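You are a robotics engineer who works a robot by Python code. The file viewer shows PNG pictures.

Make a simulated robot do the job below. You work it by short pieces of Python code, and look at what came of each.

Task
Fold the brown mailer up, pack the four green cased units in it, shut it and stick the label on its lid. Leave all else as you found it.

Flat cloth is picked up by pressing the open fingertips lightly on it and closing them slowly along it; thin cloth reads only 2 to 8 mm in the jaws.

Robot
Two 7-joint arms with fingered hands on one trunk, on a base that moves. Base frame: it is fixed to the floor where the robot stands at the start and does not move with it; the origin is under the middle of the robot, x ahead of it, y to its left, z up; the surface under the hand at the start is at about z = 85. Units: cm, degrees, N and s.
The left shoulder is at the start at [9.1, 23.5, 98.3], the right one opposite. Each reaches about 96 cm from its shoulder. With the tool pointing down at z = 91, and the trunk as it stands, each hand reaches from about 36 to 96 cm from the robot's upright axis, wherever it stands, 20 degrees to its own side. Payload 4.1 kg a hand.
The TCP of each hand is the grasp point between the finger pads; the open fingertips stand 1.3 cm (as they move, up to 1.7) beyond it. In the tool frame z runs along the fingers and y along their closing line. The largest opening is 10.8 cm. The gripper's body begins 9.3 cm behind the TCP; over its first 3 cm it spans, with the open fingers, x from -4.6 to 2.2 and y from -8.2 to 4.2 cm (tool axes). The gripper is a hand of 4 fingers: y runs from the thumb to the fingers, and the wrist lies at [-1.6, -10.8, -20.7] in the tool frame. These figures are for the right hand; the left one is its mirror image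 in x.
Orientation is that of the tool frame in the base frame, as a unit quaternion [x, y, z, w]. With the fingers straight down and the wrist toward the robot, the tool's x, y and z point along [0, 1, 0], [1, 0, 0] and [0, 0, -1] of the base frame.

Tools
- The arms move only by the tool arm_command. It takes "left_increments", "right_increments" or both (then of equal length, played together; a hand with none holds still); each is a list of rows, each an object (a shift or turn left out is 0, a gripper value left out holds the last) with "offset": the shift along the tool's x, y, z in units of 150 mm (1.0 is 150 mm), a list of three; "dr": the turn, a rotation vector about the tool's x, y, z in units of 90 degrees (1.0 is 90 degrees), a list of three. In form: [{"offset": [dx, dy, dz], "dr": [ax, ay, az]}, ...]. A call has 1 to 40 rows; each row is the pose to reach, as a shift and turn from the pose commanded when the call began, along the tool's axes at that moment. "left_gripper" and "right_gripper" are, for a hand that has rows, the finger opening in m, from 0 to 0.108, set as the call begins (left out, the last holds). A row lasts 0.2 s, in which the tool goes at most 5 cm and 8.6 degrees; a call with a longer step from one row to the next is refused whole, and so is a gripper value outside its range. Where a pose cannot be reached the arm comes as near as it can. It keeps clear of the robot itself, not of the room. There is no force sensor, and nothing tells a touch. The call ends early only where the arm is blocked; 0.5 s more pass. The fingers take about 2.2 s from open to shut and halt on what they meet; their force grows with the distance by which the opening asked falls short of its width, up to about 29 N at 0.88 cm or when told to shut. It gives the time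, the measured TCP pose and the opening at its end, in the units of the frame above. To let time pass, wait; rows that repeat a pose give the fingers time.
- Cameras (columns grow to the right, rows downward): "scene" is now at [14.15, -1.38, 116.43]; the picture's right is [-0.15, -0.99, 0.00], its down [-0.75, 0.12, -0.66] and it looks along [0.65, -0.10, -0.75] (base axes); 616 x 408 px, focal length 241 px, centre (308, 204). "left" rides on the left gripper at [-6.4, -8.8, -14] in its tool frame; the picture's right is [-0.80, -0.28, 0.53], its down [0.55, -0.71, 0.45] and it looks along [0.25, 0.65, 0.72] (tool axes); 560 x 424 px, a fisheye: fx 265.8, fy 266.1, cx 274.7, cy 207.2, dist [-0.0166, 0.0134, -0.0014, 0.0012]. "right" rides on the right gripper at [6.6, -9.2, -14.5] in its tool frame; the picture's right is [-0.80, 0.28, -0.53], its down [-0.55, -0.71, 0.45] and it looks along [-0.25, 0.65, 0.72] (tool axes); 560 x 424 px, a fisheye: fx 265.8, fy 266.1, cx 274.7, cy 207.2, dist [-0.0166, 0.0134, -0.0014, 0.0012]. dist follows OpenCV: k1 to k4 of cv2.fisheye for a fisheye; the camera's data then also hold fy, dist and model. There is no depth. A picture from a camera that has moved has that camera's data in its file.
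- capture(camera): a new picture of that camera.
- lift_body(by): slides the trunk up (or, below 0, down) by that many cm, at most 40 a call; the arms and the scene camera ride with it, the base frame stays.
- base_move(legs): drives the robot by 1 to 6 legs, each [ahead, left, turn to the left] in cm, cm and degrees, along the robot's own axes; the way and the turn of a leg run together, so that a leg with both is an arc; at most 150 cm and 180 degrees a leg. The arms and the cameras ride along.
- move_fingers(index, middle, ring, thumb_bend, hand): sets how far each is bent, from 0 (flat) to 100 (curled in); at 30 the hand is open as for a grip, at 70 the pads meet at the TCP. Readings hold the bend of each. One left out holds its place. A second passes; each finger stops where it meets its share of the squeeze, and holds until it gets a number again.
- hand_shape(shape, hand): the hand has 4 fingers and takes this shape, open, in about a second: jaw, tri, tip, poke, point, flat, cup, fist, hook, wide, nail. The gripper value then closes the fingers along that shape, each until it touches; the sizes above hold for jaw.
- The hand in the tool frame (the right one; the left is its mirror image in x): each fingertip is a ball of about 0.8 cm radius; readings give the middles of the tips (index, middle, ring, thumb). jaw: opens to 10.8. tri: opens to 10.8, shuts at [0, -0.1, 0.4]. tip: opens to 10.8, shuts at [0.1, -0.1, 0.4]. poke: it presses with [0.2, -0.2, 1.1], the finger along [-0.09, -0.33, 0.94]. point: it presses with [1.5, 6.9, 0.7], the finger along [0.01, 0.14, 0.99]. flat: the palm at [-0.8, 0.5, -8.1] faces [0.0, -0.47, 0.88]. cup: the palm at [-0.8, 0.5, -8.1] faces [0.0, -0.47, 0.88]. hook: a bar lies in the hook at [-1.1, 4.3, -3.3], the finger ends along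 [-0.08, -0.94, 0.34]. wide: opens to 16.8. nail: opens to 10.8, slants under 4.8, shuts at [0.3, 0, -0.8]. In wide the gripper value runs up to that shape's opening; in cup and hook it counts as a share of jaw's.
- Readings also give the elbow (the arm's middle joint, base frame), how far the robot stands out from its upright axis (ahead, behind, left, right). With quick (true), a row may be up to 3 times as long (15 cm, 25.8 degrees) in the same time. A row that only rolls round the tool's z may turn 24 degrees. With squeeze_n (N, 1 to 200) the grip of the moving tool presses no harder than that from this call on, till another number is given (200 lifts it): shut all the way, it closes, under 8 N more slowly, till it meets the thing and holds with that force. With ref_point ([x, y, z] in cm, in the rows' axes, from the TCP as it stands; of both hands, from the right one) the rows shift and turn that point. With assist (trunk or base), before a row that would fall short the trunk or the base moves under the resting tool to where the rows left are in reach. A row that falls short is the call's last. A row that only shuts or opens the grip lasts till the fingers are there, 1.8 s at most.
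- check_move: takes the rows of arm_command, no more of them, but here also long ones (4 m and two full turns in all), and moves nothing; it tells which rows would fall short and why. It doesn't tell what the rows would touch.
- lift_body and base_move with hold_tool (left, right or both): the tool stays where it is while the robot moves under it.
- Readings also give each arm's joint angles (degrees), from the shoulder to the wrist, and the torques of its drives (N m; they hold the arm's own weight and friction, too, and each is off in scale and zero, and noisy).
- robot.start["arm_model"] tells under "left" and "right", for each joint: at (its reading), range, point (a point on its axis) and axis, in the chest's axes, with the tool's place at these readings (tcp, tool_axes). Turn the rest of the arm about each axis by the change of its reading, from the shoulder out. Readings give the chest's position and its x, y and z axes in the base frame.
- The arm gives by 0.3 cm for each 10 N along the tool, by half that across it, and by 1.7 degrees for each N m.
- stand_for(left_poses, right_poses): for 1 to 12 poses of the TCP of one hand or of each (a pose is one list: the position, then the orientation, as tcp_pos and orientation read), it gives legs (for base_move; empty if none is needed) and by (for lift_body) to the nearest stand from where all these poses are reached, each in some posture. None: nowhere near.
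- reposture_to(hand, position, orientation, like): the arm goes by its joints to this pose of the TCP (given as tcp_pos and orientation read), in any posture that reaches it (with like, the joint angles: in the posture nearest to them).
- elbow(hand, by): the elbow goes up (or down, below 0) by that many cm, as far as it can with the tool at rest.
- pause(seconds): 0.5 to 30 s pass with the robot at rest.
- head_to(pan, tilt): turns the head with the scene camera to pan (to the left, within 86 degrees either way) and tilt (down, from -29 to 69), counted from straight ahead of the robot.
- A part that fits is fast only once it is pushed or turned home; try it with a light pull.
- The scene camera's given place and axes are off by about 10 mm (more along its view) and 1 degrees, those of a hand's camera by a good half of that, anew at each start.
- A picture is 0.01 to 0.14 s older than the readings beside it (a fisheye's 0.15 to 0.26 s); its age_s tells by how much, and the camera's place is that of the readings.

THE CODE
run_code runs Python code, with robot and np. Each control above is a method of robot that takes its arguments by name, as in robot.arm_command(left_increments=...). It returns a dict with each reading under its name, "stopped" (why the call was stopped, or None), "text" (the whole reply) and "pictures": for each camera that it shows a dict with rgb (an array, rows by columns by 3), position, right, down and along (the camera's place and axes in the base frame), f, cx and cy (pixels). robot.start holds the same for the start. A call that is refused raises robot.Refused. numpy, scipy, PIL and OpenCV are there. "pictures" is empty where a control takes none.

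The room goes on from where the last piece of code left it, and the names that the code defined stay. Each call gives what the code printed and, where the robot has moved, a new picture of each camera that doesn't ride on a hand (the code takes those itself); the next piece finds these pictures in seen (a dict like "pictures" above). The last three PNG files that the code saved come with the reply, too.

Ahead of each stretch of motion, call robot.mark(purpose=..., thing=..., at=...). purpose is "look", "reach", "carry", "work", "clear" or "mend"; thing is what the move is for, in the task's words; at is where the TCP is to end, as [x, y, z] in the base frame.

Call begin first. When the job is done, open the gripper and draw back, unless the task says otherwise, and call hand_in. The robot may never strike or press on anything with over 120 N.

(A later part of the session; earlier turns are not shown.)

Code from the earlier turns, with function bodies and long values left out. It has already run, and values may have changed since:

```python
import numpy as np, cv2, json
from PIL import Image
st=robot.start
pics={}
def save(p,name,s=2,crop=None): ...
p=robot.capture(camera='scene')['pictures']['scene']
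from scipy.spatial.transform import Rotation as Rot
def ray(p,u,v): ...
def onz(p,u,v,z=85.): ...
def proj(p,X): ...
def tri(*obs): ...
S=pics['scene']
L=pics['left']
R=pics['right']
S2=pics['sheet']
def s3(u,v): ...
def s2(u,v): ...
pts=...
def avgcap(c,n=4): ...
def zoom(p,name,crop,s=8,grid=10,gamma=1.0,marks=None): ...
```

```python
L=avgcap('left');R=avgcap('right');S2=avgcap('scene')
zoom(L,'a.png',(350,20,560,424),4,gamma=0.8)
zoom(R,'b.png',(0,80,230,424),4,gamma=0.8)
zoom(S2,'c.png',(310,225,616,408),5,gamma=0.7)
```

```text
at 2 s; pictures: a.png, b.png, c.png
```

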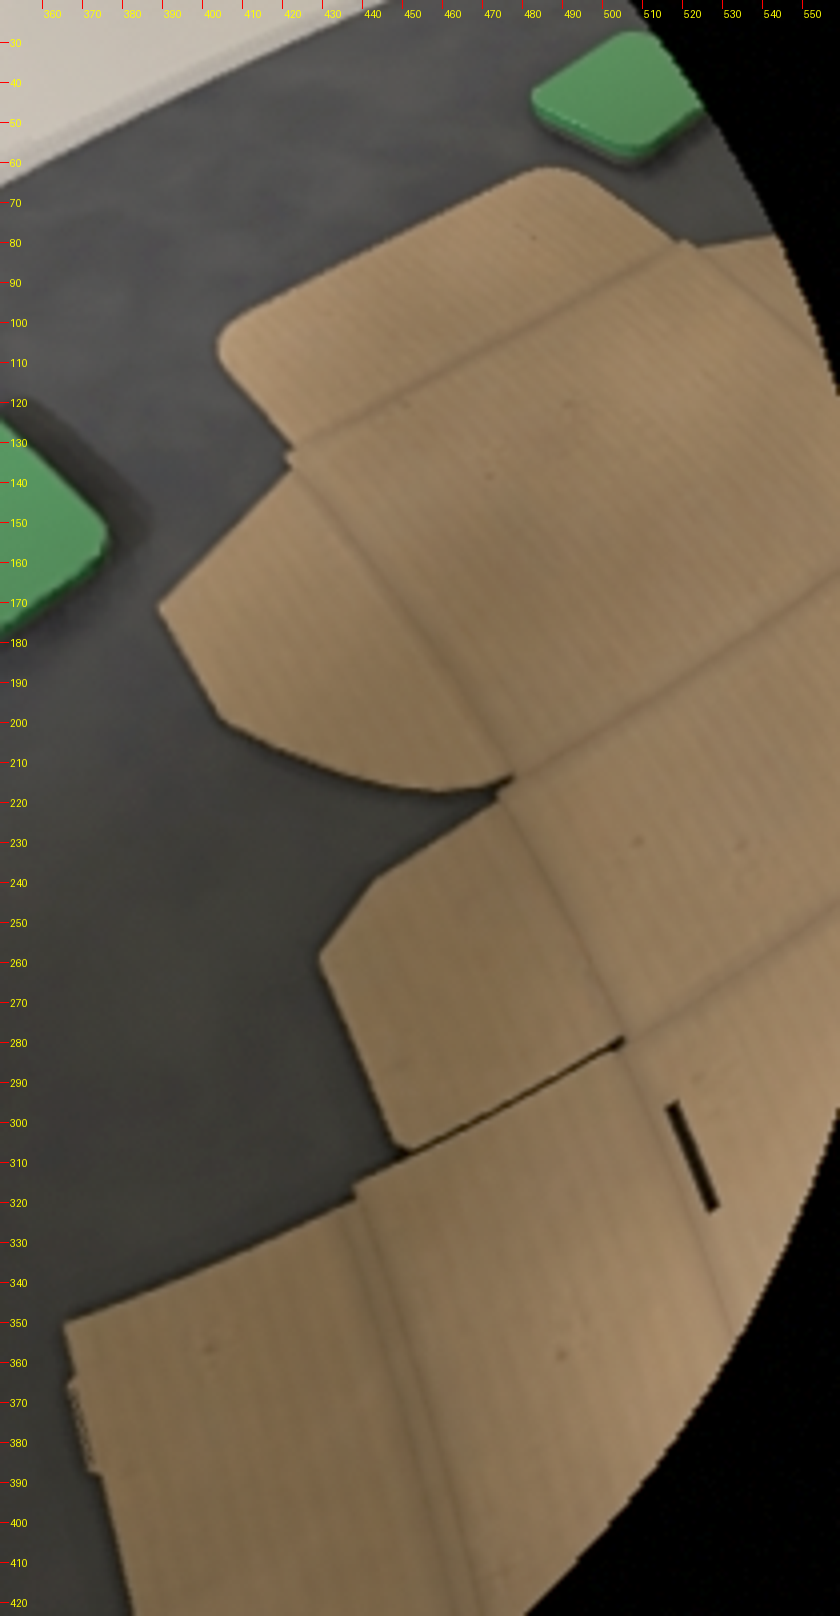

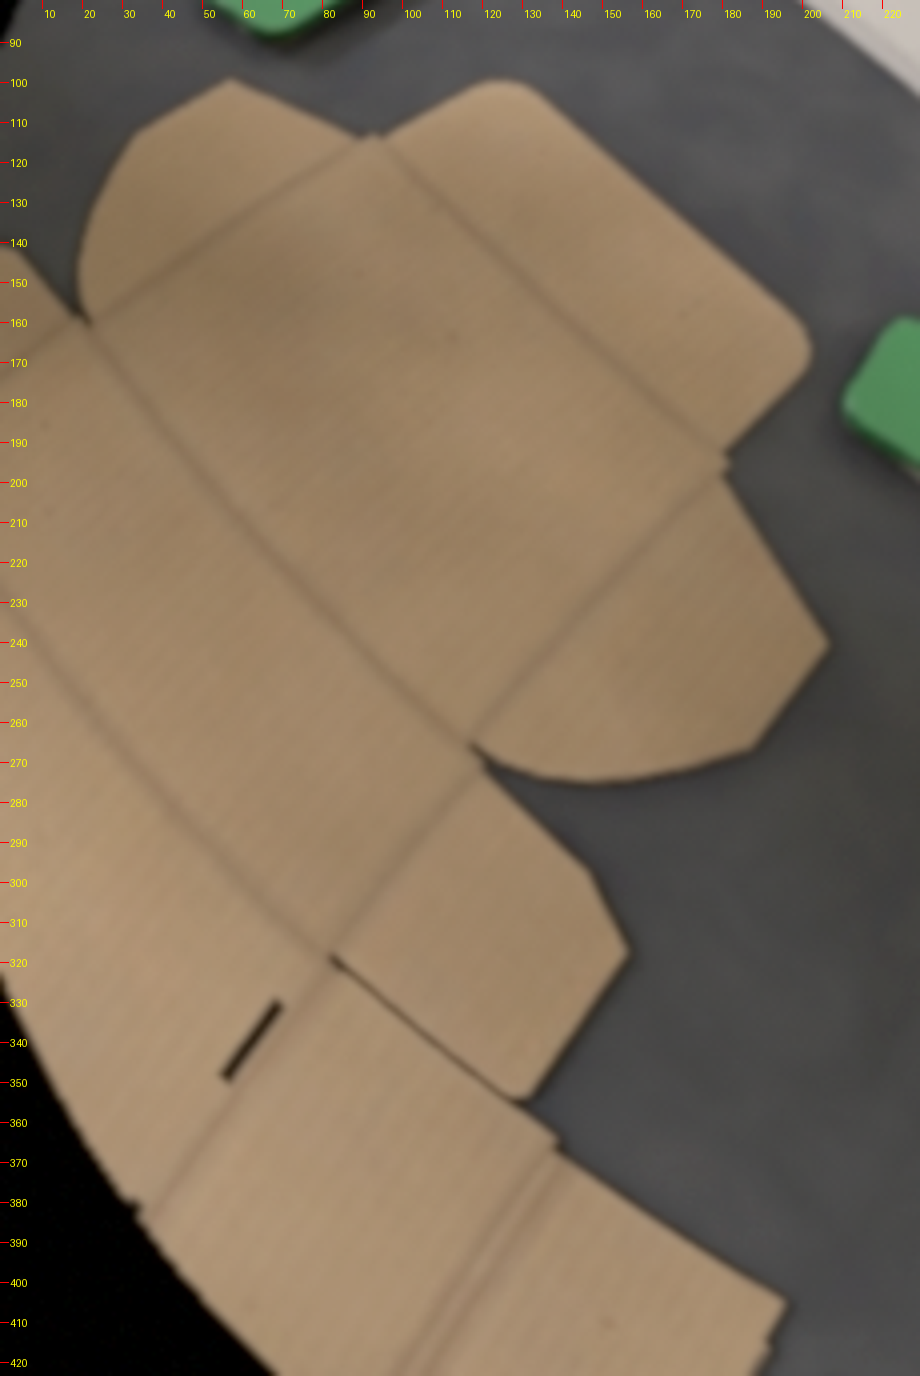

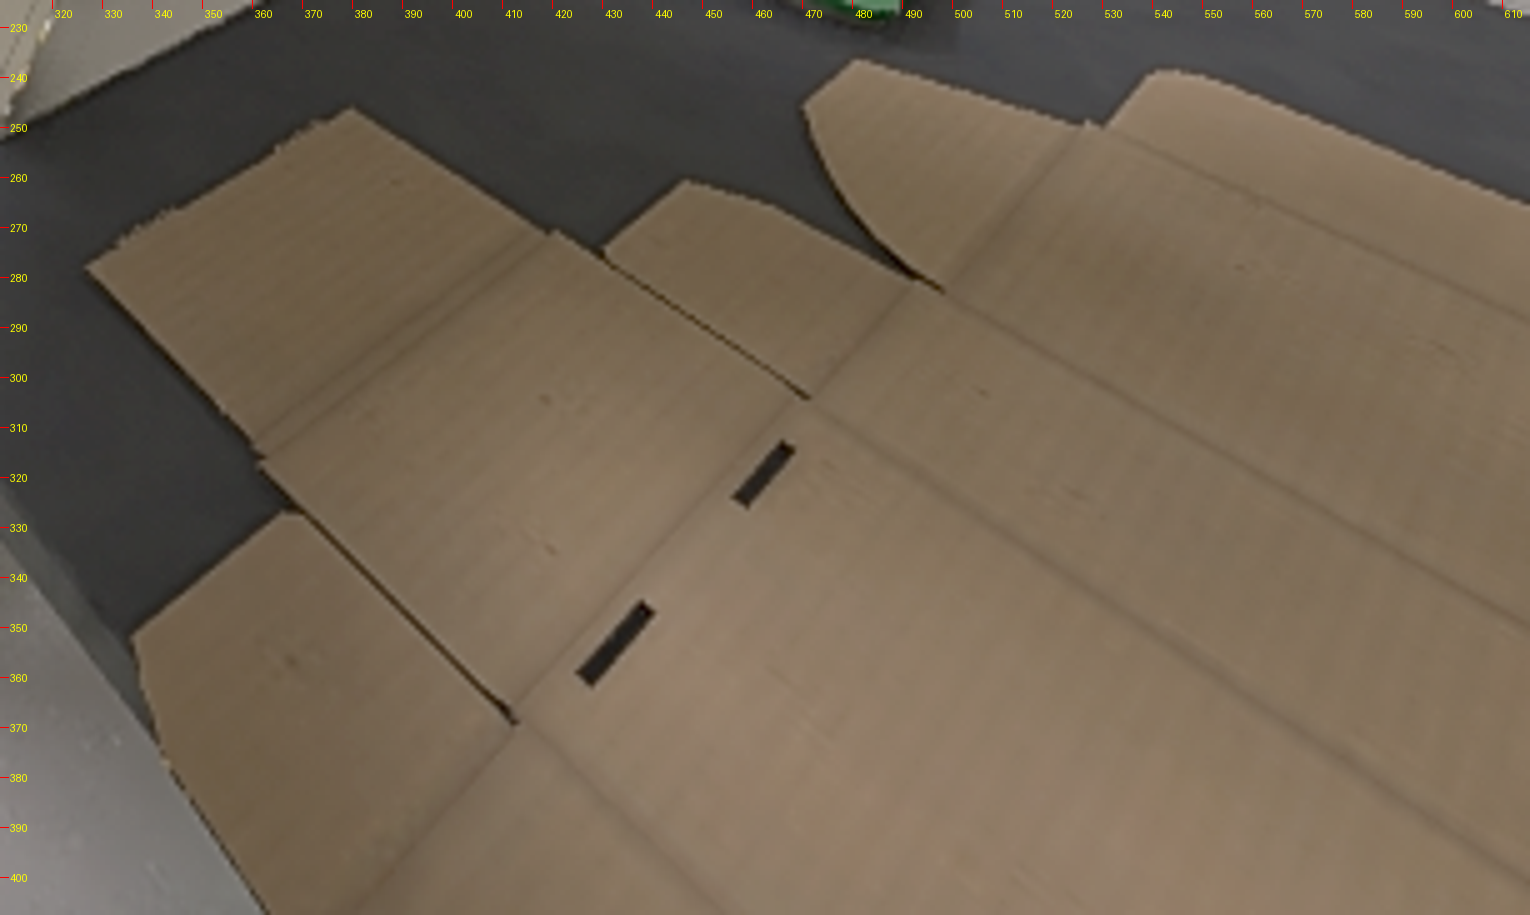

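```python
zoom(S,'a.png',(185,70,400,150),8,gamma=0.8)
zoom(S,'b.png',(20,0,200,110),8,gamma=0.7)
zoom(S,'c.png',(330,0,520,120),8,gamma=0.7)
```

```text
at 2 s; pictures: a.png, b.png, c.png
```

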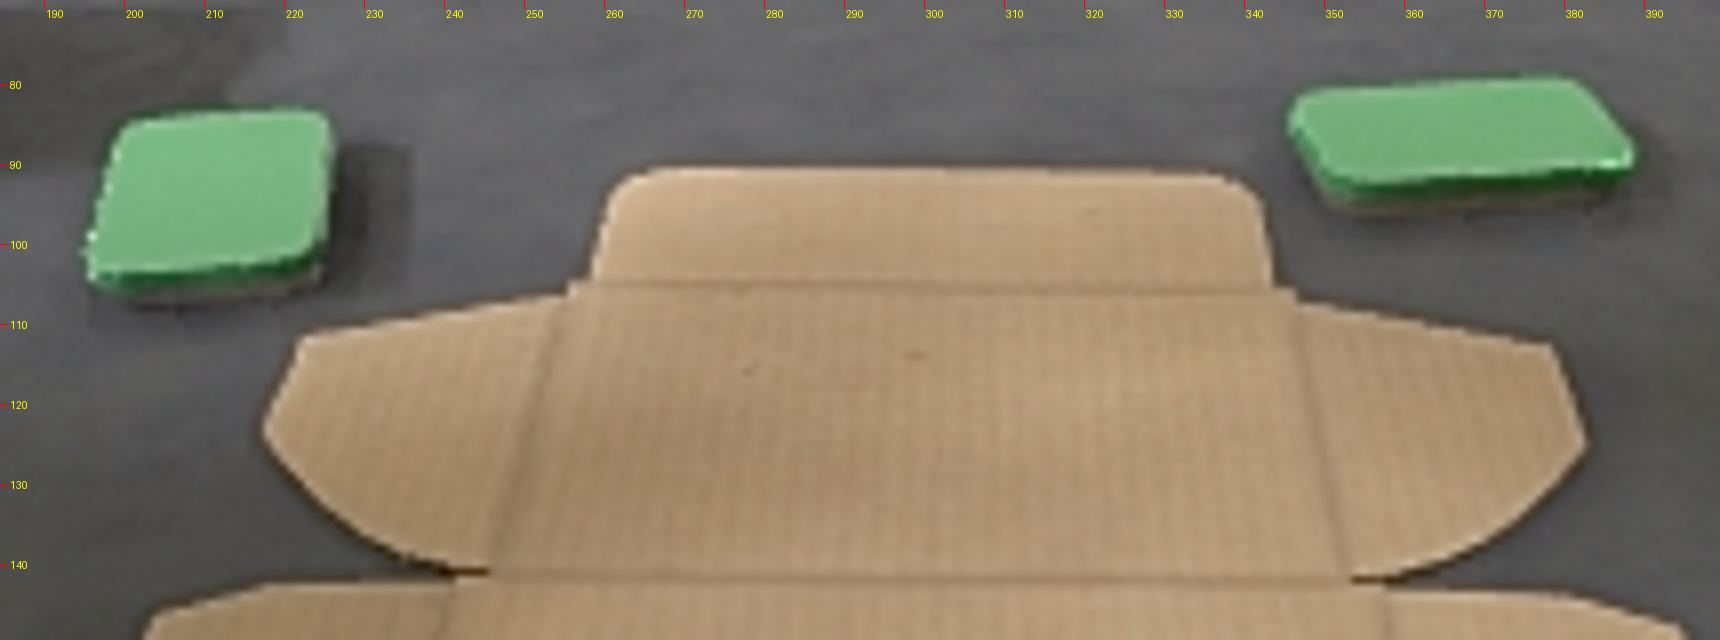

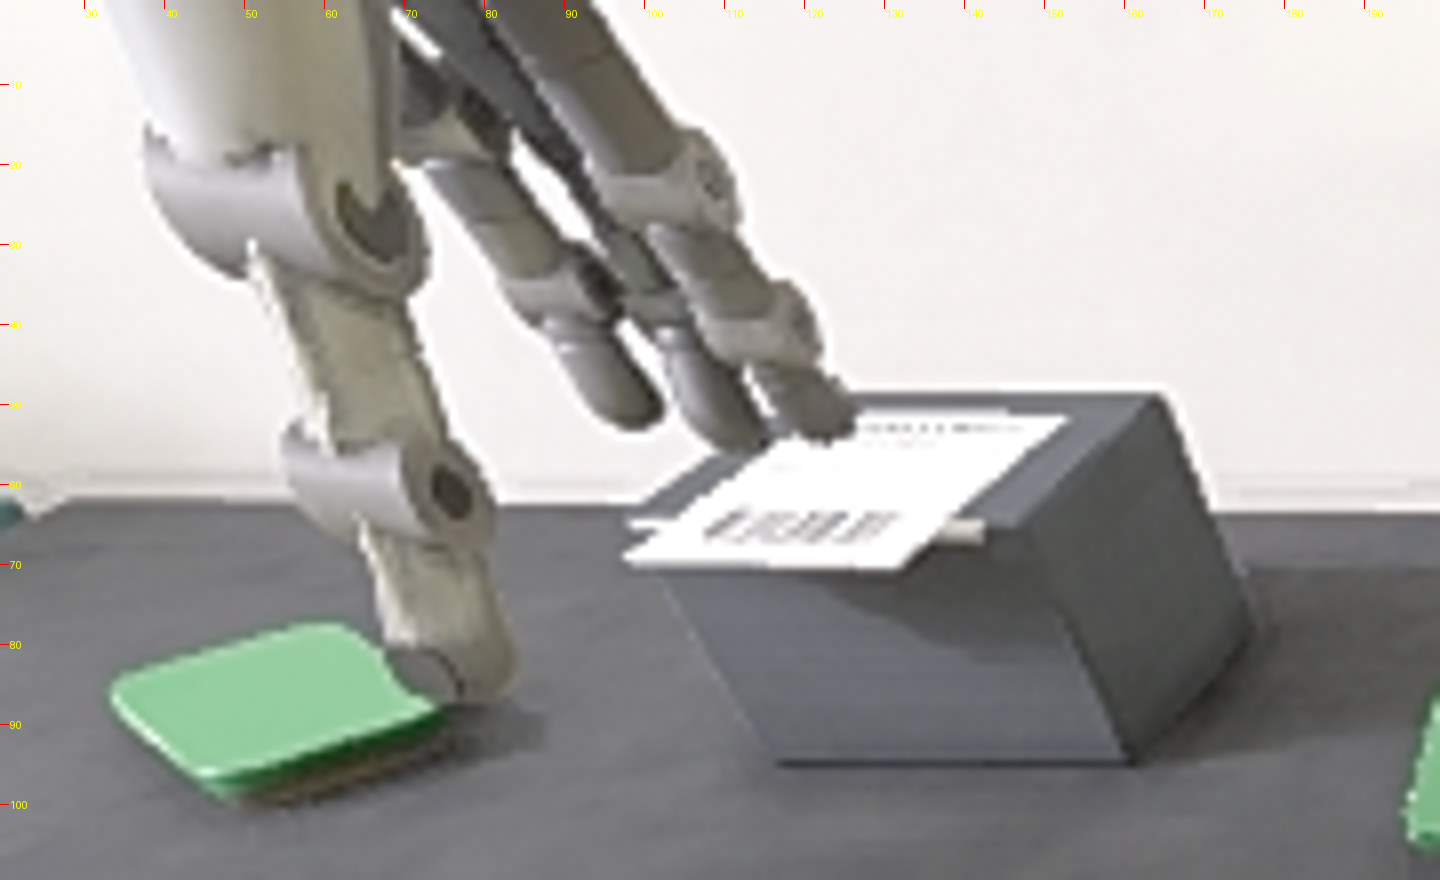

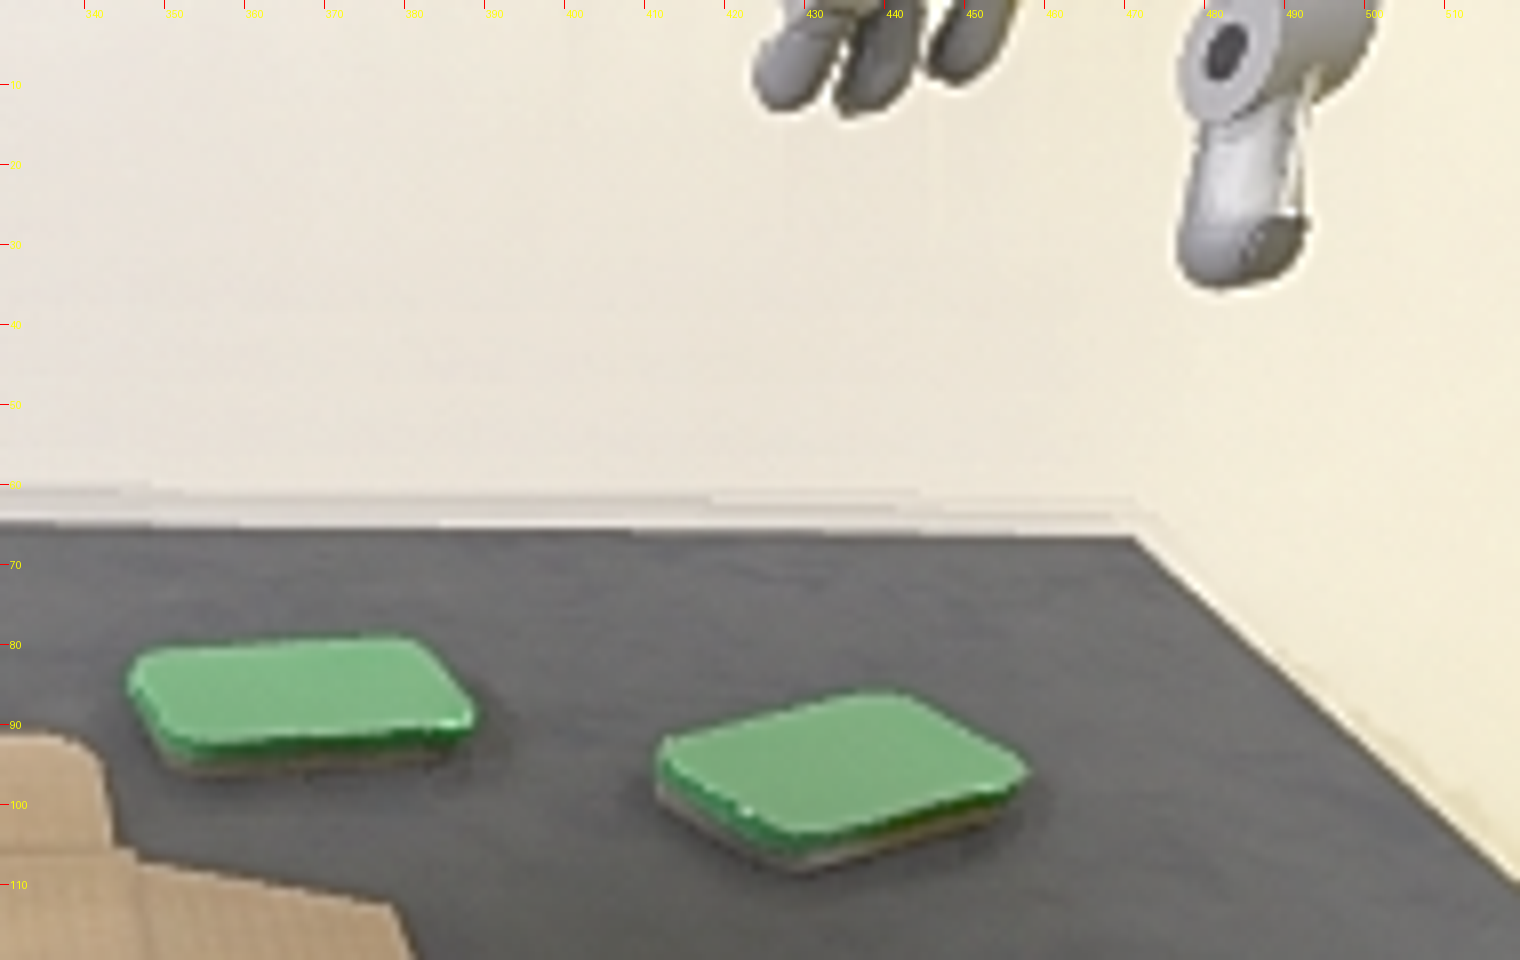

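```python
from scipy.optimize import least_squares
def zz(x0,y0,s): return lambda X,Y:(x0+X/s-.5,y0+Y/s-.5)
a_=zz(80,130,7);b_=zz(290,130,7);f_=zz(185,70,8);l_=zz(350,20,4);r_=zz(0,80,4);t_=zz(310,225,5)
views={'S':(S,'scene'),'S2':(S2,'scene'),'L':(L,'left'),'R':(R,'right')}
OBS={
'slitBL':{'S':a_(1078,269),'L':l_(624,1040),'S2':t_(809,398)},
'slotLBf':{'S':a_(1076,329),'L':l_(673,1103),'S2':t_(788,444)},
'slotLBn':{'S':a_(1051,419),'L':l_(713,1210),'S2':t_(739,503)},
'slotLFf':{'S':a_(1005,582),'S2':t_(648,606)},
'slotLFn':{'S':a_(968,699),'S2':t_(583,681)},
'slitFL':{'S':a_(922,795),'S2':t_(517,723)},
'innerLB':{'S':a_(394,283),'L':l_(64,1326),'S2':t_(352,107)},
'innerLF':{'S':a_(70,754),'S2':t_(85,268)},
'sideLB':{'S':a_(742,268),'L':l_(353,1187),'S2':t_(554,230)},
'sideLF':{'S':a_(490,791),'S2':t_(257,464)},
'earBL':{'S':a_(871,120),'L':l_(319,959),'S2':t_(686,180)},
'earFL':{'S':a_(419,1102),'S2':t_(131,637)},
'dustLe':{'S':f_(489,572),'L':l_(514,777),'R':r_(91,323),'S2':t_(944,291)},
'dustL1':{'S':f_(263,430),'L':l_(223,720),'R':r_(135,134),'S2':t_(803,106)},
'dustL2':{'S':f_(301,339),'L':l_(158,607),'R':r_(230,78),'S2':t_(857,59)},
'lidL':{'S':f_(569,285),'L':l_(285,457),'R':r_(373,133),'S2':t_(1088,121)},
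'lidR':{'S':f_(1295,291),'L':l_(684,240),'R':r_(732,465)},
'dustR2':{'S':f_(1552,346),'R':r_(830,645)},
'dustR1':{'S':f_(1587,443),'R':r_(755,747)},
'dustRe':{'S':f_(1351,580),'R':r_(470,744)},
'earBR':{'S':b_(736,127),'R':r_(630,952)},
'slitBR':{'S':b_(514,276),'R':r_(331,957)},
'slotRBf':{'S':b_(516,336),'R':r_(279,1002)},
'slotRBn':{'S':b_(533,426),'R':r_(225,1079)},
'sideRB':{'S':b_(848,282),'R':r_(560,1139)},
'innerRB':{'S':b_(1196,301),'R':r_(787,1302)},
'spIL':{'S':a_(506,339),'L':l_(209,1349),'S2':t_(397,182)},
'spSL':{'S':a_(812,461),'L':l_(562,1355),'S2':t_(545,399)},
'spB1':{'S':a_(1227,157),'L':l_(637,841),'S2':t_(983,393)},
'spB2':{'S':a_(1327,199),'L':l_(741,845),'S2':t_(1075,494)},
'spL1':{'S':f_(750,371),'L':l_(490,476),'S2':t_(1241,268)},
'spIR':{'S':b_(1072,398),'R':r_(608,1323)},
}
flat=['slitBL','slotLBf','slotLBn','slotLFf','slotLFn','slitFL','slitBR','slotRBf','slotRBn']
def tips_world(r,h):
    Rm=Rot.from_quat(r[h+'_orientation']).as_matrix()
    return np.array(r[h+'_tcp_pos'])+np.array(r[h+'_fingertips'])@Rm.T
tl=tips_world(st,'left');tr=tips_world(st,'right')
g_=zz(20,0,8);h_=zz(330,0,8)
KNOWN=[('S',tl[2],g_(632,402),1.5),('S',tl[1],g_(735,422),1.5),('S',tl[0],g_(822,412),1.5),('S',tl[3],g_(460,660),2.5),
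('S',tr[0],h_(787,78),1.5),('S',tr[1],h_(868,85),1.5),('S',tr[2],h_(958,55),1.5),('S',tr[3],h_(1232,245),2.5)]
def corr(p,e):
    q=dict(p);M=np.c_[p['right'],p['down'],p['along']]
    U,_,Vt=np.linalg.svd(M);M=U@Vt
    q['position']=np.array(p['position'])+M@e[:3]
    M2=M@Rot.from_rotvec(np.radians(e[3:6])).as_matrix()
    q['right'],q['down'],q['along']=M2.T
    return q
cams=['scene','left','right']
def BA(views,OBS,KNOWN,flat,extra=None,z0=85.2,verbose=True):
    names=list(OBS)
    X0=[]
    for n in names:
        k=list(OBS[n])[0]
        X0.append(onz(views[k][0],*OBS[n][k],85.3) if n in flat or len(OBS[n])<2 else tri(*[(views[k][0],*uv) for k,uv in OBS[n].items()])[0])
    x0=np.r_[np.zeros(18),z0,np.ravel(X0)]
    sig=np.r_[[.6,.6,1.0,.7,.7,.7],[.35,.35,.55,.4,.4,.4],[.35,.35,.55,.4,.4,.4]]
    def res(x):
        E={c:x[6*i:6*i+6] for i,c in enumerate(cams)}
        V={k:corr(p,E[c]) for k,(p,c) in views.items()}
        X=dict(zip(names,x[19:].reshape(-1,3)))
        r=[x[:18]/sig,[(x[18]-z0)/0.6]]
        for n in names:
            for k,uv in OBS[n].items(): r.append((proj(V[k],X[n])[0]-uv)/0.5)
            if n in flat: r.append([(X[n][2]-x[18])/0.05])
        for k,P,uv,s in KNOWN: r.append((proj(V[k],P)[0]-uv)/s)
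        return np.concatenate(r)
    sol=least_squares(res,x0,loss='soft_l1')
    x=sol.x;cov=np.linalg.inv(sol.jac.T@sol.jac)
    E={c:x[6*i:6*i+6] for i,c in enumerate(cams)}
    X=dict(zip(names,x[19:].reshape(-1,3)))
    if verbose:
        print('rms',np.sqrt(np.mean(sol.fun**2)),'z',x[18],np.sqrt(cov[18,18]))
        for i,c in enumerate(cams): print(c,E[c],np.sqrt(np.diag(cov)[6*i:6*i+6]))
    return E,X,x[18]
E,X,Z0=BA(views,OBS,KNOWN,flat)
for n in X: print(n,X[n])
Sc=corr(S,E['scene'])
for k,P,uv,s in KNOWN: print(proj(Sc,P)[0]-uv)
```

```text
rms 0.48610872032491087 z 85.5440463527327 0.2975706292937403
scene [ 0.43  0.96  1.22 -0.65 -0.18 -0.99] [0.11 0.18 0.09 0.17 0.13 0.06]
left [-0.08 -0.05 -1.98  0.07 -0.03 -0.29] [0.24 0.22 0.31 0.25 0.32 0.22]
right [-0.39 -1.1   0.63  0.07  0.02 -0.03] [0.31 0.26 0.29 0.26 0.32 0.19]
slitBL [49.14  6.72 85.54]
slotLBf [46.87  6.59 85.56]
slotLBn [43.75  7.04 85.54]
slotLFf [38.84  7.72 85.54]
slotLFn [35.72  8.16 85.55]
slitFL [33.55  8.88 85.54]
innerLB [50.82 23.98 85.61]
innerLF [36.73 25.95 85.55]
sideLB [50.28 15.3  85.57]
sideLF [34.87 17.47 85.39]
earBL [56.34 12.9  85.6 ]
earFL [28.34 16.86 85.49]
dustLe [57.25  4.76 85.56]
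dustL1 [64.48 11.1  85.65]
dustL2 [69.49 10.42 85.67]
lidL [71.74  2.75 85.62]
lidR [ 68.82 -19.2   85.55]
dustR2 [ 64.59 -25.93  85.62]
dustR1 [ 59.65 -25.3   85.48]
dustRe [ 54.19 -17.04  85.53]
earBR [ 51.16 -24.75  85.61]
slitBR [ 45.83 -16.69  85.55]
slotRBf [ 43.66 -16.    85.55]
slotRBn [ 40.59 -15.6   85.54]
sideRB [ 44.63 -25.34  85.44]
innerRB [ 42.69 -33.92  85.53]
spIL [48.34 20.61 85.54]
spSL [43.06 12.45 85.58]
spB1 [53.32  2.9  85.56]
spB2 [51.12  0.25 85.59]
spL1 [65.9  -2.35 85.69]
spIR [ 39.75 -28.92  85.58]
[-0.99 -0.1 ]
[-1.4  -0.17]
[0.44 1.84]
[-0.37 -0.56]
[0.1  0.85]
[ 0.05 -0.59]
[ 0.48 -0.48]
[-1.39  0.17]
at 2 s; pictures: none, as the robot has not moved
```

```python
def circ(p,P,r=0.8):
    out=[]
    o=np.array(p['position'])
    for c in np.atleast_2d(P):
        d=c-o;d/=np.linalg.norm(d);a=np.cross(d,[0,0,1.]);a/=np.linalg.norm(a);b=np.cross(d,a)
        out+=[c]+[c+r*(np.cos(t)*a+np.sin(t)*b) for t in np.linspace(0,2*np.pi,13)[:-1]]
    return proj(p,np.array(out))
zoom(L,'a.png',(190,130,330,370),6,gamma=0.7,marks=circ(corr(L,E['left']),tl))
zoom(R,'b.png',(230,150,390,400),6,gamma=0.7,marks=circ(corr(R,E['right']),tr))
print(proj(L,tl),proj(corr(L,E['left']),tl));print(proj(R,tr),proj(corr(R,E['right']),tr))
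```

```text
[[264.45 194.93]
 [244.33 206.89]
 [225.13 215.54]
 [294.08 353.31]] [[266.39 196.81]
 [247.84 207.64]
 [230.06 215.5 ]
 [292.67 338.85]]
[[285.82 194.38]
 [303.02 205.22]
 [322.05 214.8 ]
 [255.17 345.02]] [[290.95 207.97]
 [308.41 218.76]
 [327.74 228.38]
 [261.4  365.45]]
at 2 s; pictures: a.png, b.png
```

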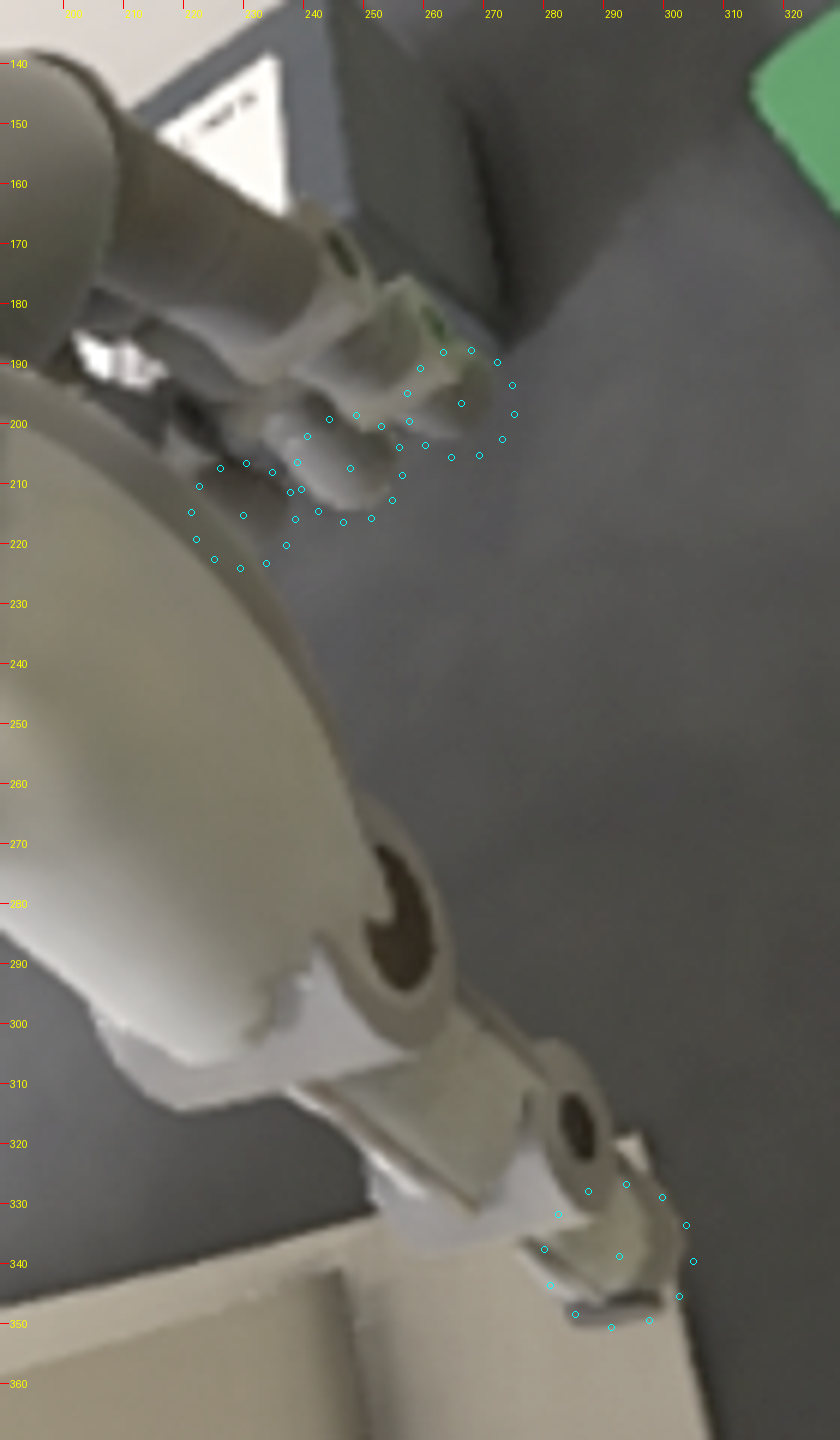

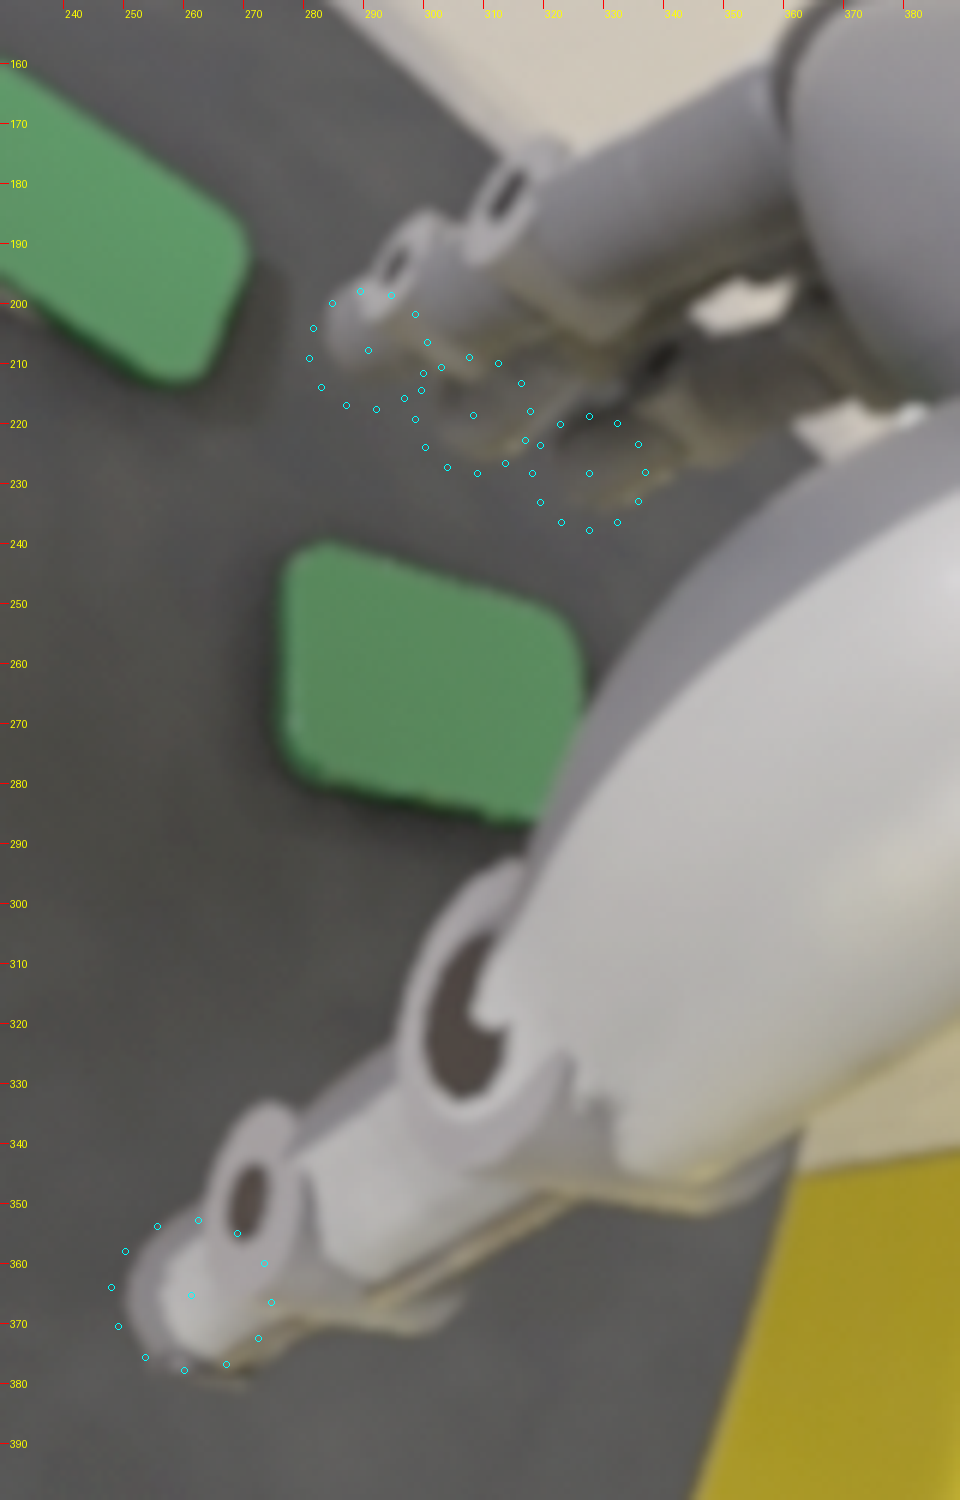

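```python
u_=zz(190,130,6);v_=zz(230,150,6)
KNOWN+=[('L',tl[0],u_(452,396),1.5),('L',tl[1],u_(350,468),1.5),('L',tl[3],u_(622,1258),2.0),
        ('R',tr[0],v_(370,330),1.5),('R',tr[1],v_(484,416),1.5),('R',tr[2],v_(605,465),2),('R',tr[3],v_(202,1298),2.0)]
flat=list(OBS)
E,X,Z0=BA(views,OBS,KNOWN,flat)
Sc=corr(S,E['scene'])
def P(uv,z=None): return onz(Sc,*uv,Z0 if z is None else z)
cl=(P(a_(922,795))+P(a_(1078,269)))/2; cr=(P(b_(630,801))+P(b_(514,276)))/2
vv=(cl-cr);vv/=np.linalg.norm(vv);uu=np.array([vv[1],-vv[0],0]);C0=(cl+cr)/2
print(C0,np.degrees(np.arctan2(uu[1],uu[0])))
def loc(p): return np.array([(p-C0)@uu,(p-C0)@vv,p[2]])
for n,uv in {'creaseF_mid':a_(1400,791),'creaseB_mid':a_(1400,274),'creaseL_F':a_(913,780),'creaseL_B':a_(1062,285),'creaseR_F':b_(636,785),'creaseR_B':b_(525,290),
 'frontedgeL':a_(803,1211),'frontedgeR':b_(726,1212),'earhingeFL':a_(918,815),'earhingeFR':b_(632,820),'earFL1':a_(419,1102),'earFL2':a_(550,815),'earFL3':a_(540,1178),'earFL4':a_(575,797),
 'notchL':a_(1437,1211),'notchR':a_(1566,1211),'notchT':a_(1503,1148),
 'sideLF':a_(490,791),'sideLB':a_(742,268),'dbl1':a_(510,755),'dbl2':a_(478,755),'dbl1R':b_(1045,770),'dbl2R':b_(1078,770),'innerLF':a_(70,754),'innerLB':a_(394,283),'innerRF':b_(1477,769),'innerRB':b_(1196,301),
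 'tabL':a_(105,683),'tabL2':a_(178,583),'slotLFn':a_(968,699),'slotLFf':a_(1005,582),'slotLBn':a_(1051,419),'slotLBf':a_(1076,329),'slotRFn':b_(593,706),
 'lidcrease':f_(900,578),'tuckcrease':f_(900,288),'tuckend':f_(900,167),'tuckL':f_(592,281),'tuckR':f_(1272,287),'lidL':f_(569,285),'lidR':f_(1295,291),'dustLe':f_(489,572),'dustRe':f_(1351,580),'dustL1':f_(263,430),'dustL2':f_(301,339),
 'earBL1':a_(871,120),'earBL2':a_(808,255),'earBL3':a_(965,92),'earBhinge':a_(1133,92)}.items(): print(n,loc(P(uv)))
ZT=Z0-0.25
for n,uv in {'tableF1':a_(200,1118),'tableF2':b_(1400,1133),'tableBR':h_(1135,538),'tableBL':g_(70,500),'standNear':s3(140,686),'standFar':a_(237,128),'dispL':g_(778,765),'dispR':g_(1135,766),'dispB':g_(1255,630)}.items(): print(n,P(uv,ZT),loc(P(uv,ZT)))
```

```text
rms 0.49101842403130297 z 85.58052931024109 0.14247120598493715
scene [ 0.44  0.93  1.23 -0.71 -0.2  -0.98] [0.08 0.13 0.06 0.12 0.1  0.04]
left [-0.08 -0.05 -1.96 -0.01  0.06 -0.28] [0.12 0.11 0.16 0.2  0.27 0.15]
right [-0.48 -1.05  0.65  0.   -0.    0.04] [0.12 0.13 0.15 0.21 0.26 0.13]
[39.64 -3.87 85.58] -8.002874009056589
creaseF_mid [-7.72  2.23 85.58]
creaseB_mid [ 7.77  3.43 85.58]
creaseL_F [-7.53 12.01 85.58]
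creaseL_B [ 7.25 12.08 85.58]
creaseR_F [ -7.49 -11.97  85.58]
creaseR_B [  7.32 -11.96  85.58]
frontedgeL [-15.95  11.64  85.58]
frontedgeR [-15.87 -11.88  85.58]
earhingeFL [-8.33 11.7  85.58]
earhingeFR [ -8.29 -11.73  85.58]
earFL1 [-14.12  18.9   85.58]
earFL2 [-8.37 18.92 85.58]
earFL3 [-15.42  16.26  85.58]
earFL4 [-7.96 18.59 85.58]
notchL [-15.91   0.97  85.58]
notchR [-15.9   -1.2   85.58]
notchT [-14.84  -0.1   85.58]
sideLF [-7.84 20.33 85.58]
sideLB [ 7.82 20.47 85.58]
dbl1 [-6.99 20.28 85.58]
dbl2 [-7.   20.93 85.58]
dbl1R [ -7.08 -20.38  85.58]
dbl2R [ -7.08 -21.06  85.58]
innerLF [-7.03 29.12 85.58]
innerLB [ 7.14 29.14 85.58]
innerRF [ -7.   -29.25  85.58]
innerRB [  7.09 -29.26  85.58]
tabL [-5.29 29.41 85.58]
tabL2 [-2.64 29.33 85.58]
slotLFn [-5.57 11.38 85.58]
slotLFf [-2.47 11.32 85.58]
slotLBn [ 2.49 11.36 85.58]
slotLBf [ 5.62 11.39 85.58]
slotRFn [ -5.58 -11.44  85.58]
lidcrease [16.01  0.51 85.58]
tuckcrease [30.83  0.96 85.58]
tuckend [38.88  1.21 85.58]
tuckL [31.09 10.36 85.58]
tuckR [ 31.1  -10.4   85.58]
lidL [30.84 11.02 85.58]
lidR [ 30.86 -11.08  85.58]
dustLe [16.13 10.98 85.58]
dustRe [ 16.08 -11.    85.58]
dustL1 [22.64 18.31 85.58]
dustL2 [27.52 18.39 85.58]
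earBL1 [14.14 18.9  85.58]
earBL2 [ 8.34 18.92 85.58]
earBL3 [15.49 16.58 85.58]
earBhinge [15.56 11.75 85.58]
tableF1 [28.63 20.66 85.33] [-14.32  22.76  85.33]
tableF2 [ 22.03 -25.86  85.33] [-14.38 -24.22  85.33]
tableBR [ 88.48 -64.46  85.33] [ 56.8  -53.2   85.33]
tableBL [108.12  73.12  85.33] [57.09 85.77 85.33]
standNear [39.38 33.05 85.33] [-5.39 36.52 85.33]
standFar [58.5  30.63 85.33] [13.87 36.79 85.33]
dispL [81.71 38.03 85.33] [35.83 47.35 85.33]
dispR [80.28 26.78 85.33] [35.98 36.01 85.33]
dispB [90.44 25.13 85.33] [46.27 35.79 85.33]
at 2 s; pictures: none, as the robot has not moved
```

```python
AM=st['arm_model']
def fk(h,q,full=False):
    m=AM[h];Rm=np.eye(3);t=np.zeros(3);ptsj=[];axs=[]
    for i in range(7):
        a=np.array(m['axis'][i]);a/=np.linalg.norm(a);p=np.array(m['point'][i])
        ptsj.append(Rm@p+t);axs.append(Rm@a)
        Ri=Rot.from_rotvec(a*np.radians(q[i]-m['at'][i])).as_matrix()
        t=Rm@(p-Ri@p)+t;Rm=Rm@Ri
    Rt=Rm@np.array(m['tool_axes']).T;pt=Rm@np.array(m['tcp'])+t
    return (pt,Rt,np.array(ptsj),np.array(axs)) if full else (pt,Rt)
def chest(r): return np.array(r['chest position']),np.array(r['chest axes']).T
cp,cR=chest(st)
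for h in ['left','right']:
    p,Rt=fk(h,st[h+'_joint angles']);print(cp+cR@p,st[h+'_tcp_pos'],Rot.from_matrix(cR@Rt).as_quat())
def ik(h,p,Rt,q0,iters=60):
    lo,hi=np.array(AM[h]['range']).T;q=np.array(q0,float);mid=(lo+hi)/2
    for it in range(iters):
        pt,Rc,pj,ax=fk(h,q,True)
        e=np.r_[p-pt,20*Rot.from_matrix(Rt@Rc.T).as_rotvec()]
        J=np.r_[np.cross(ax,pt-pj).T,20*ax.T]
        Ji=J.T@np.linalg.inv(J@J.T+2*np.eye(6))
        s=(q-mid)/((hi-lo)/2)
        dq=Ji@e+(np.eye(7)-Ji@J)@(-0.15*s**5)*(it<iters-15)
        n=np.abs(dq).max()
        if n>0.3: dq*=0.3/n
        q=np.clip(q+np.degrees(dq),lo+1,hi-1)
    pt,Rc=fk(h,q)
    return q,np.linalg.norm(p-pt),np.degrees(np.linalg.norm(Rot.from_matrix(Rt@Rc.T).as_rotvec()))
def ori(yaw=0,pitch=0,roll=0):
    # tool axes in the work frame (u ahead, v left, z up): fingers down, y along yaw; pitch tips the fingers toward +y; roll tips them toward +x
    R0=np.array([[0,1,0],[1,0,0],[0,0,-1.]]).T
    return Rot.from_euler('z',yaw,degrees=True).as_matrix()@R0@Rot.from_euler('x',-pitch,degrees=True).as_matrix()@Rot.from_euler('y',roll,degrees=True).as_matrix()
print(ori(0,30,0)[:,2],ori(0,0,30)[:,2])
for D,lift in [(52,15),(52,28),(45,28)]:
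    print('D',D,'lift',lift)
    for nm,pp,o in [('hold',(0,-3,87),(20,0,0)),('front',(-16,-3,86),(0,80,0)),('front45',(-16,-3,86),(0,45,0)),('side',(0,-29,86),(90,30,0)),('side0',(0,-12,92),(90,0,0)),('earB',(12,-19,86),(90,30,0)),('backwall',(10,-5,92),(0,0,0)),('backwall120',(12,-10,92),(130,20,0)),('unit',(42,-20,87),(0,0,0))]:
        p=np.array([D+pp[0]-0.3,pp[1],pp[2]-96.8-lift])
        q,e1,e2=ik('right',p,ori(*o),AM['right']['at'],100)
        print(nm,q.round(),round(e1,1),round(e2,1),'elbow',fk('right',q,True)[2][3]+[0.3-D,0,96.8+lift])
```

```text
[ 58.    24.   100.63] [58.5, 24.01, 100.41] [0.71 0.71 0.   0.  ]
[ 53.95 -28.96 106.17] [54.48, -28.96, 105.99] [0.71 0.71 0.   0.  ]
[ 0.5   0.   -0.87] [ 0.    0.5  -0.87]
D 52 lift 15
hold [  91.   48.  -88.  119. -125.   65.  -98.] 0.0 0.0 elbow [ -8.45 -39.11 120.08]
front [ 101.  -22. -146.  109.  -90.  114.   41.] 14.1 43.8 elbow [-14.4    2.17 109.79]
front45 [ 122.  -22. -122.  133. -114.  114.   18.] 2.0 6.1 elbow [-18.6    6.12 120.15]
side [  29.   29.   17.   74.  -89.  111. -171.] 6.2 85.6 elbow [-23.4  -41.54  84.99]
side0 [  49.   44.  -28.   99.  -89.   88. -171.] 3.5 47.8 elbow [-15.36 -45.14  97.51]
earB [  47.   27.    0.   47.  -88.   97. -171.] 6.9 95.1 elbow [-13.8  -36.93  92.05]
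backwall [ 100.   46.  -92.  102. -114.   67.  -95.] 0.0 0.0 elbow [ -8.5  -36.67 124.63]
backwall120 [  78.   16.  -69.    3.  -42.  113. -171.] 8.4 129.5 elbow [ -5.29 -21.66 106.15]
unit [  75.   18.    9.   20. -163.   57. -171.] 4.6 16.4 elbow [ -5.17 -26.21 107.21]
D 52 lift 28
hold [  76.   42.  -90.  114. -142.   64.  -95.] 0.0 0.0 elbow [ -7.78 -38.26 122.25]
front [  71.  -22. -146.   85. -115.  114.   22.] 14.5 53.8 elbow [-16.81  -2.56 107.53]
front45 [  95.  -22. -141.  116. -126.  114.   13.] 5.8 12.3 elbow [-14.34   1.31 119.48]
side [  27.   30.    6.   52.  -89.  101. -171.] 7.9 109.3 elbow [-24.24 -41.83  97.56]
side0 [  44.   47.  -44.   94.  -90.   70. -171.] 4.2 58.2 elbow [-18.09 -46.88 108.42]
earB [  54.   24.  -29.    4.  -61.   90. -171.] 8.6 131.1 elbow [-10.57 -32.38 107.64]
backwall [  89.   40.  -96.   99. -128.   63.  -87.] 0.0 0.0 elbow [ -6.38 -34.89 129.44]
backwall120 [  70.   10.  -83.    3.  -29.  108. -171.] 12.5 135.5 elbow [ -7.5  -19.96 112.06]
unit [  74.   15.   17.    3. -163.   38. -171.] 7.4 26.1 elbow [ -5.38 -25.52 118.8 ]
D 45 lift 28
hold [  76.   40.  -93.  125. -147.   74.  -85.] 0.0 0.0 elbow [ -0.48 -37.28 121.56]
front [  59.  -22. -146.   78. -105.  114.   31.] 19.0 67.7 elbow [-12.87  -4.15 102.36]
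front45 [  87.  -22. -143.  116. -114.  114.   24.] 11.1 25.3 elbow [ -7.54   0.07 115.64]
side [  15.   28.   12.   72.  -89.  104. -171.] 7.4 101.7 elbow [-24.65 -41.9   93.54]
side0 [  43.   55.  -51.  109.  -90.   62. -171.] 3.6 49.2 elbow [-13.54 -50.93 111.14]
earB [  33.   25.   -2.   50.  -89.   92. -171.] 7.6 105.5 elbow [-13.41 -37.27  97.94]
backwall [  90.   40.  -97.  112. -132.   70.  -76.] 0.0 0.0 elbow [  0.52 -35.05 130.07]
backwall120 [  65.   14.  -37.   12.  -81.  106. -171.] 9.3 133.1 elbow [ -0.42 -23.75 111.86]
unit [  73.   28.  -82.   25.  -94.   38. -164.] 0.0 0.0 elbow [  0.78 -30.39 117.7 ]
at 2 s; pictures: none, as the robot has not moved
```

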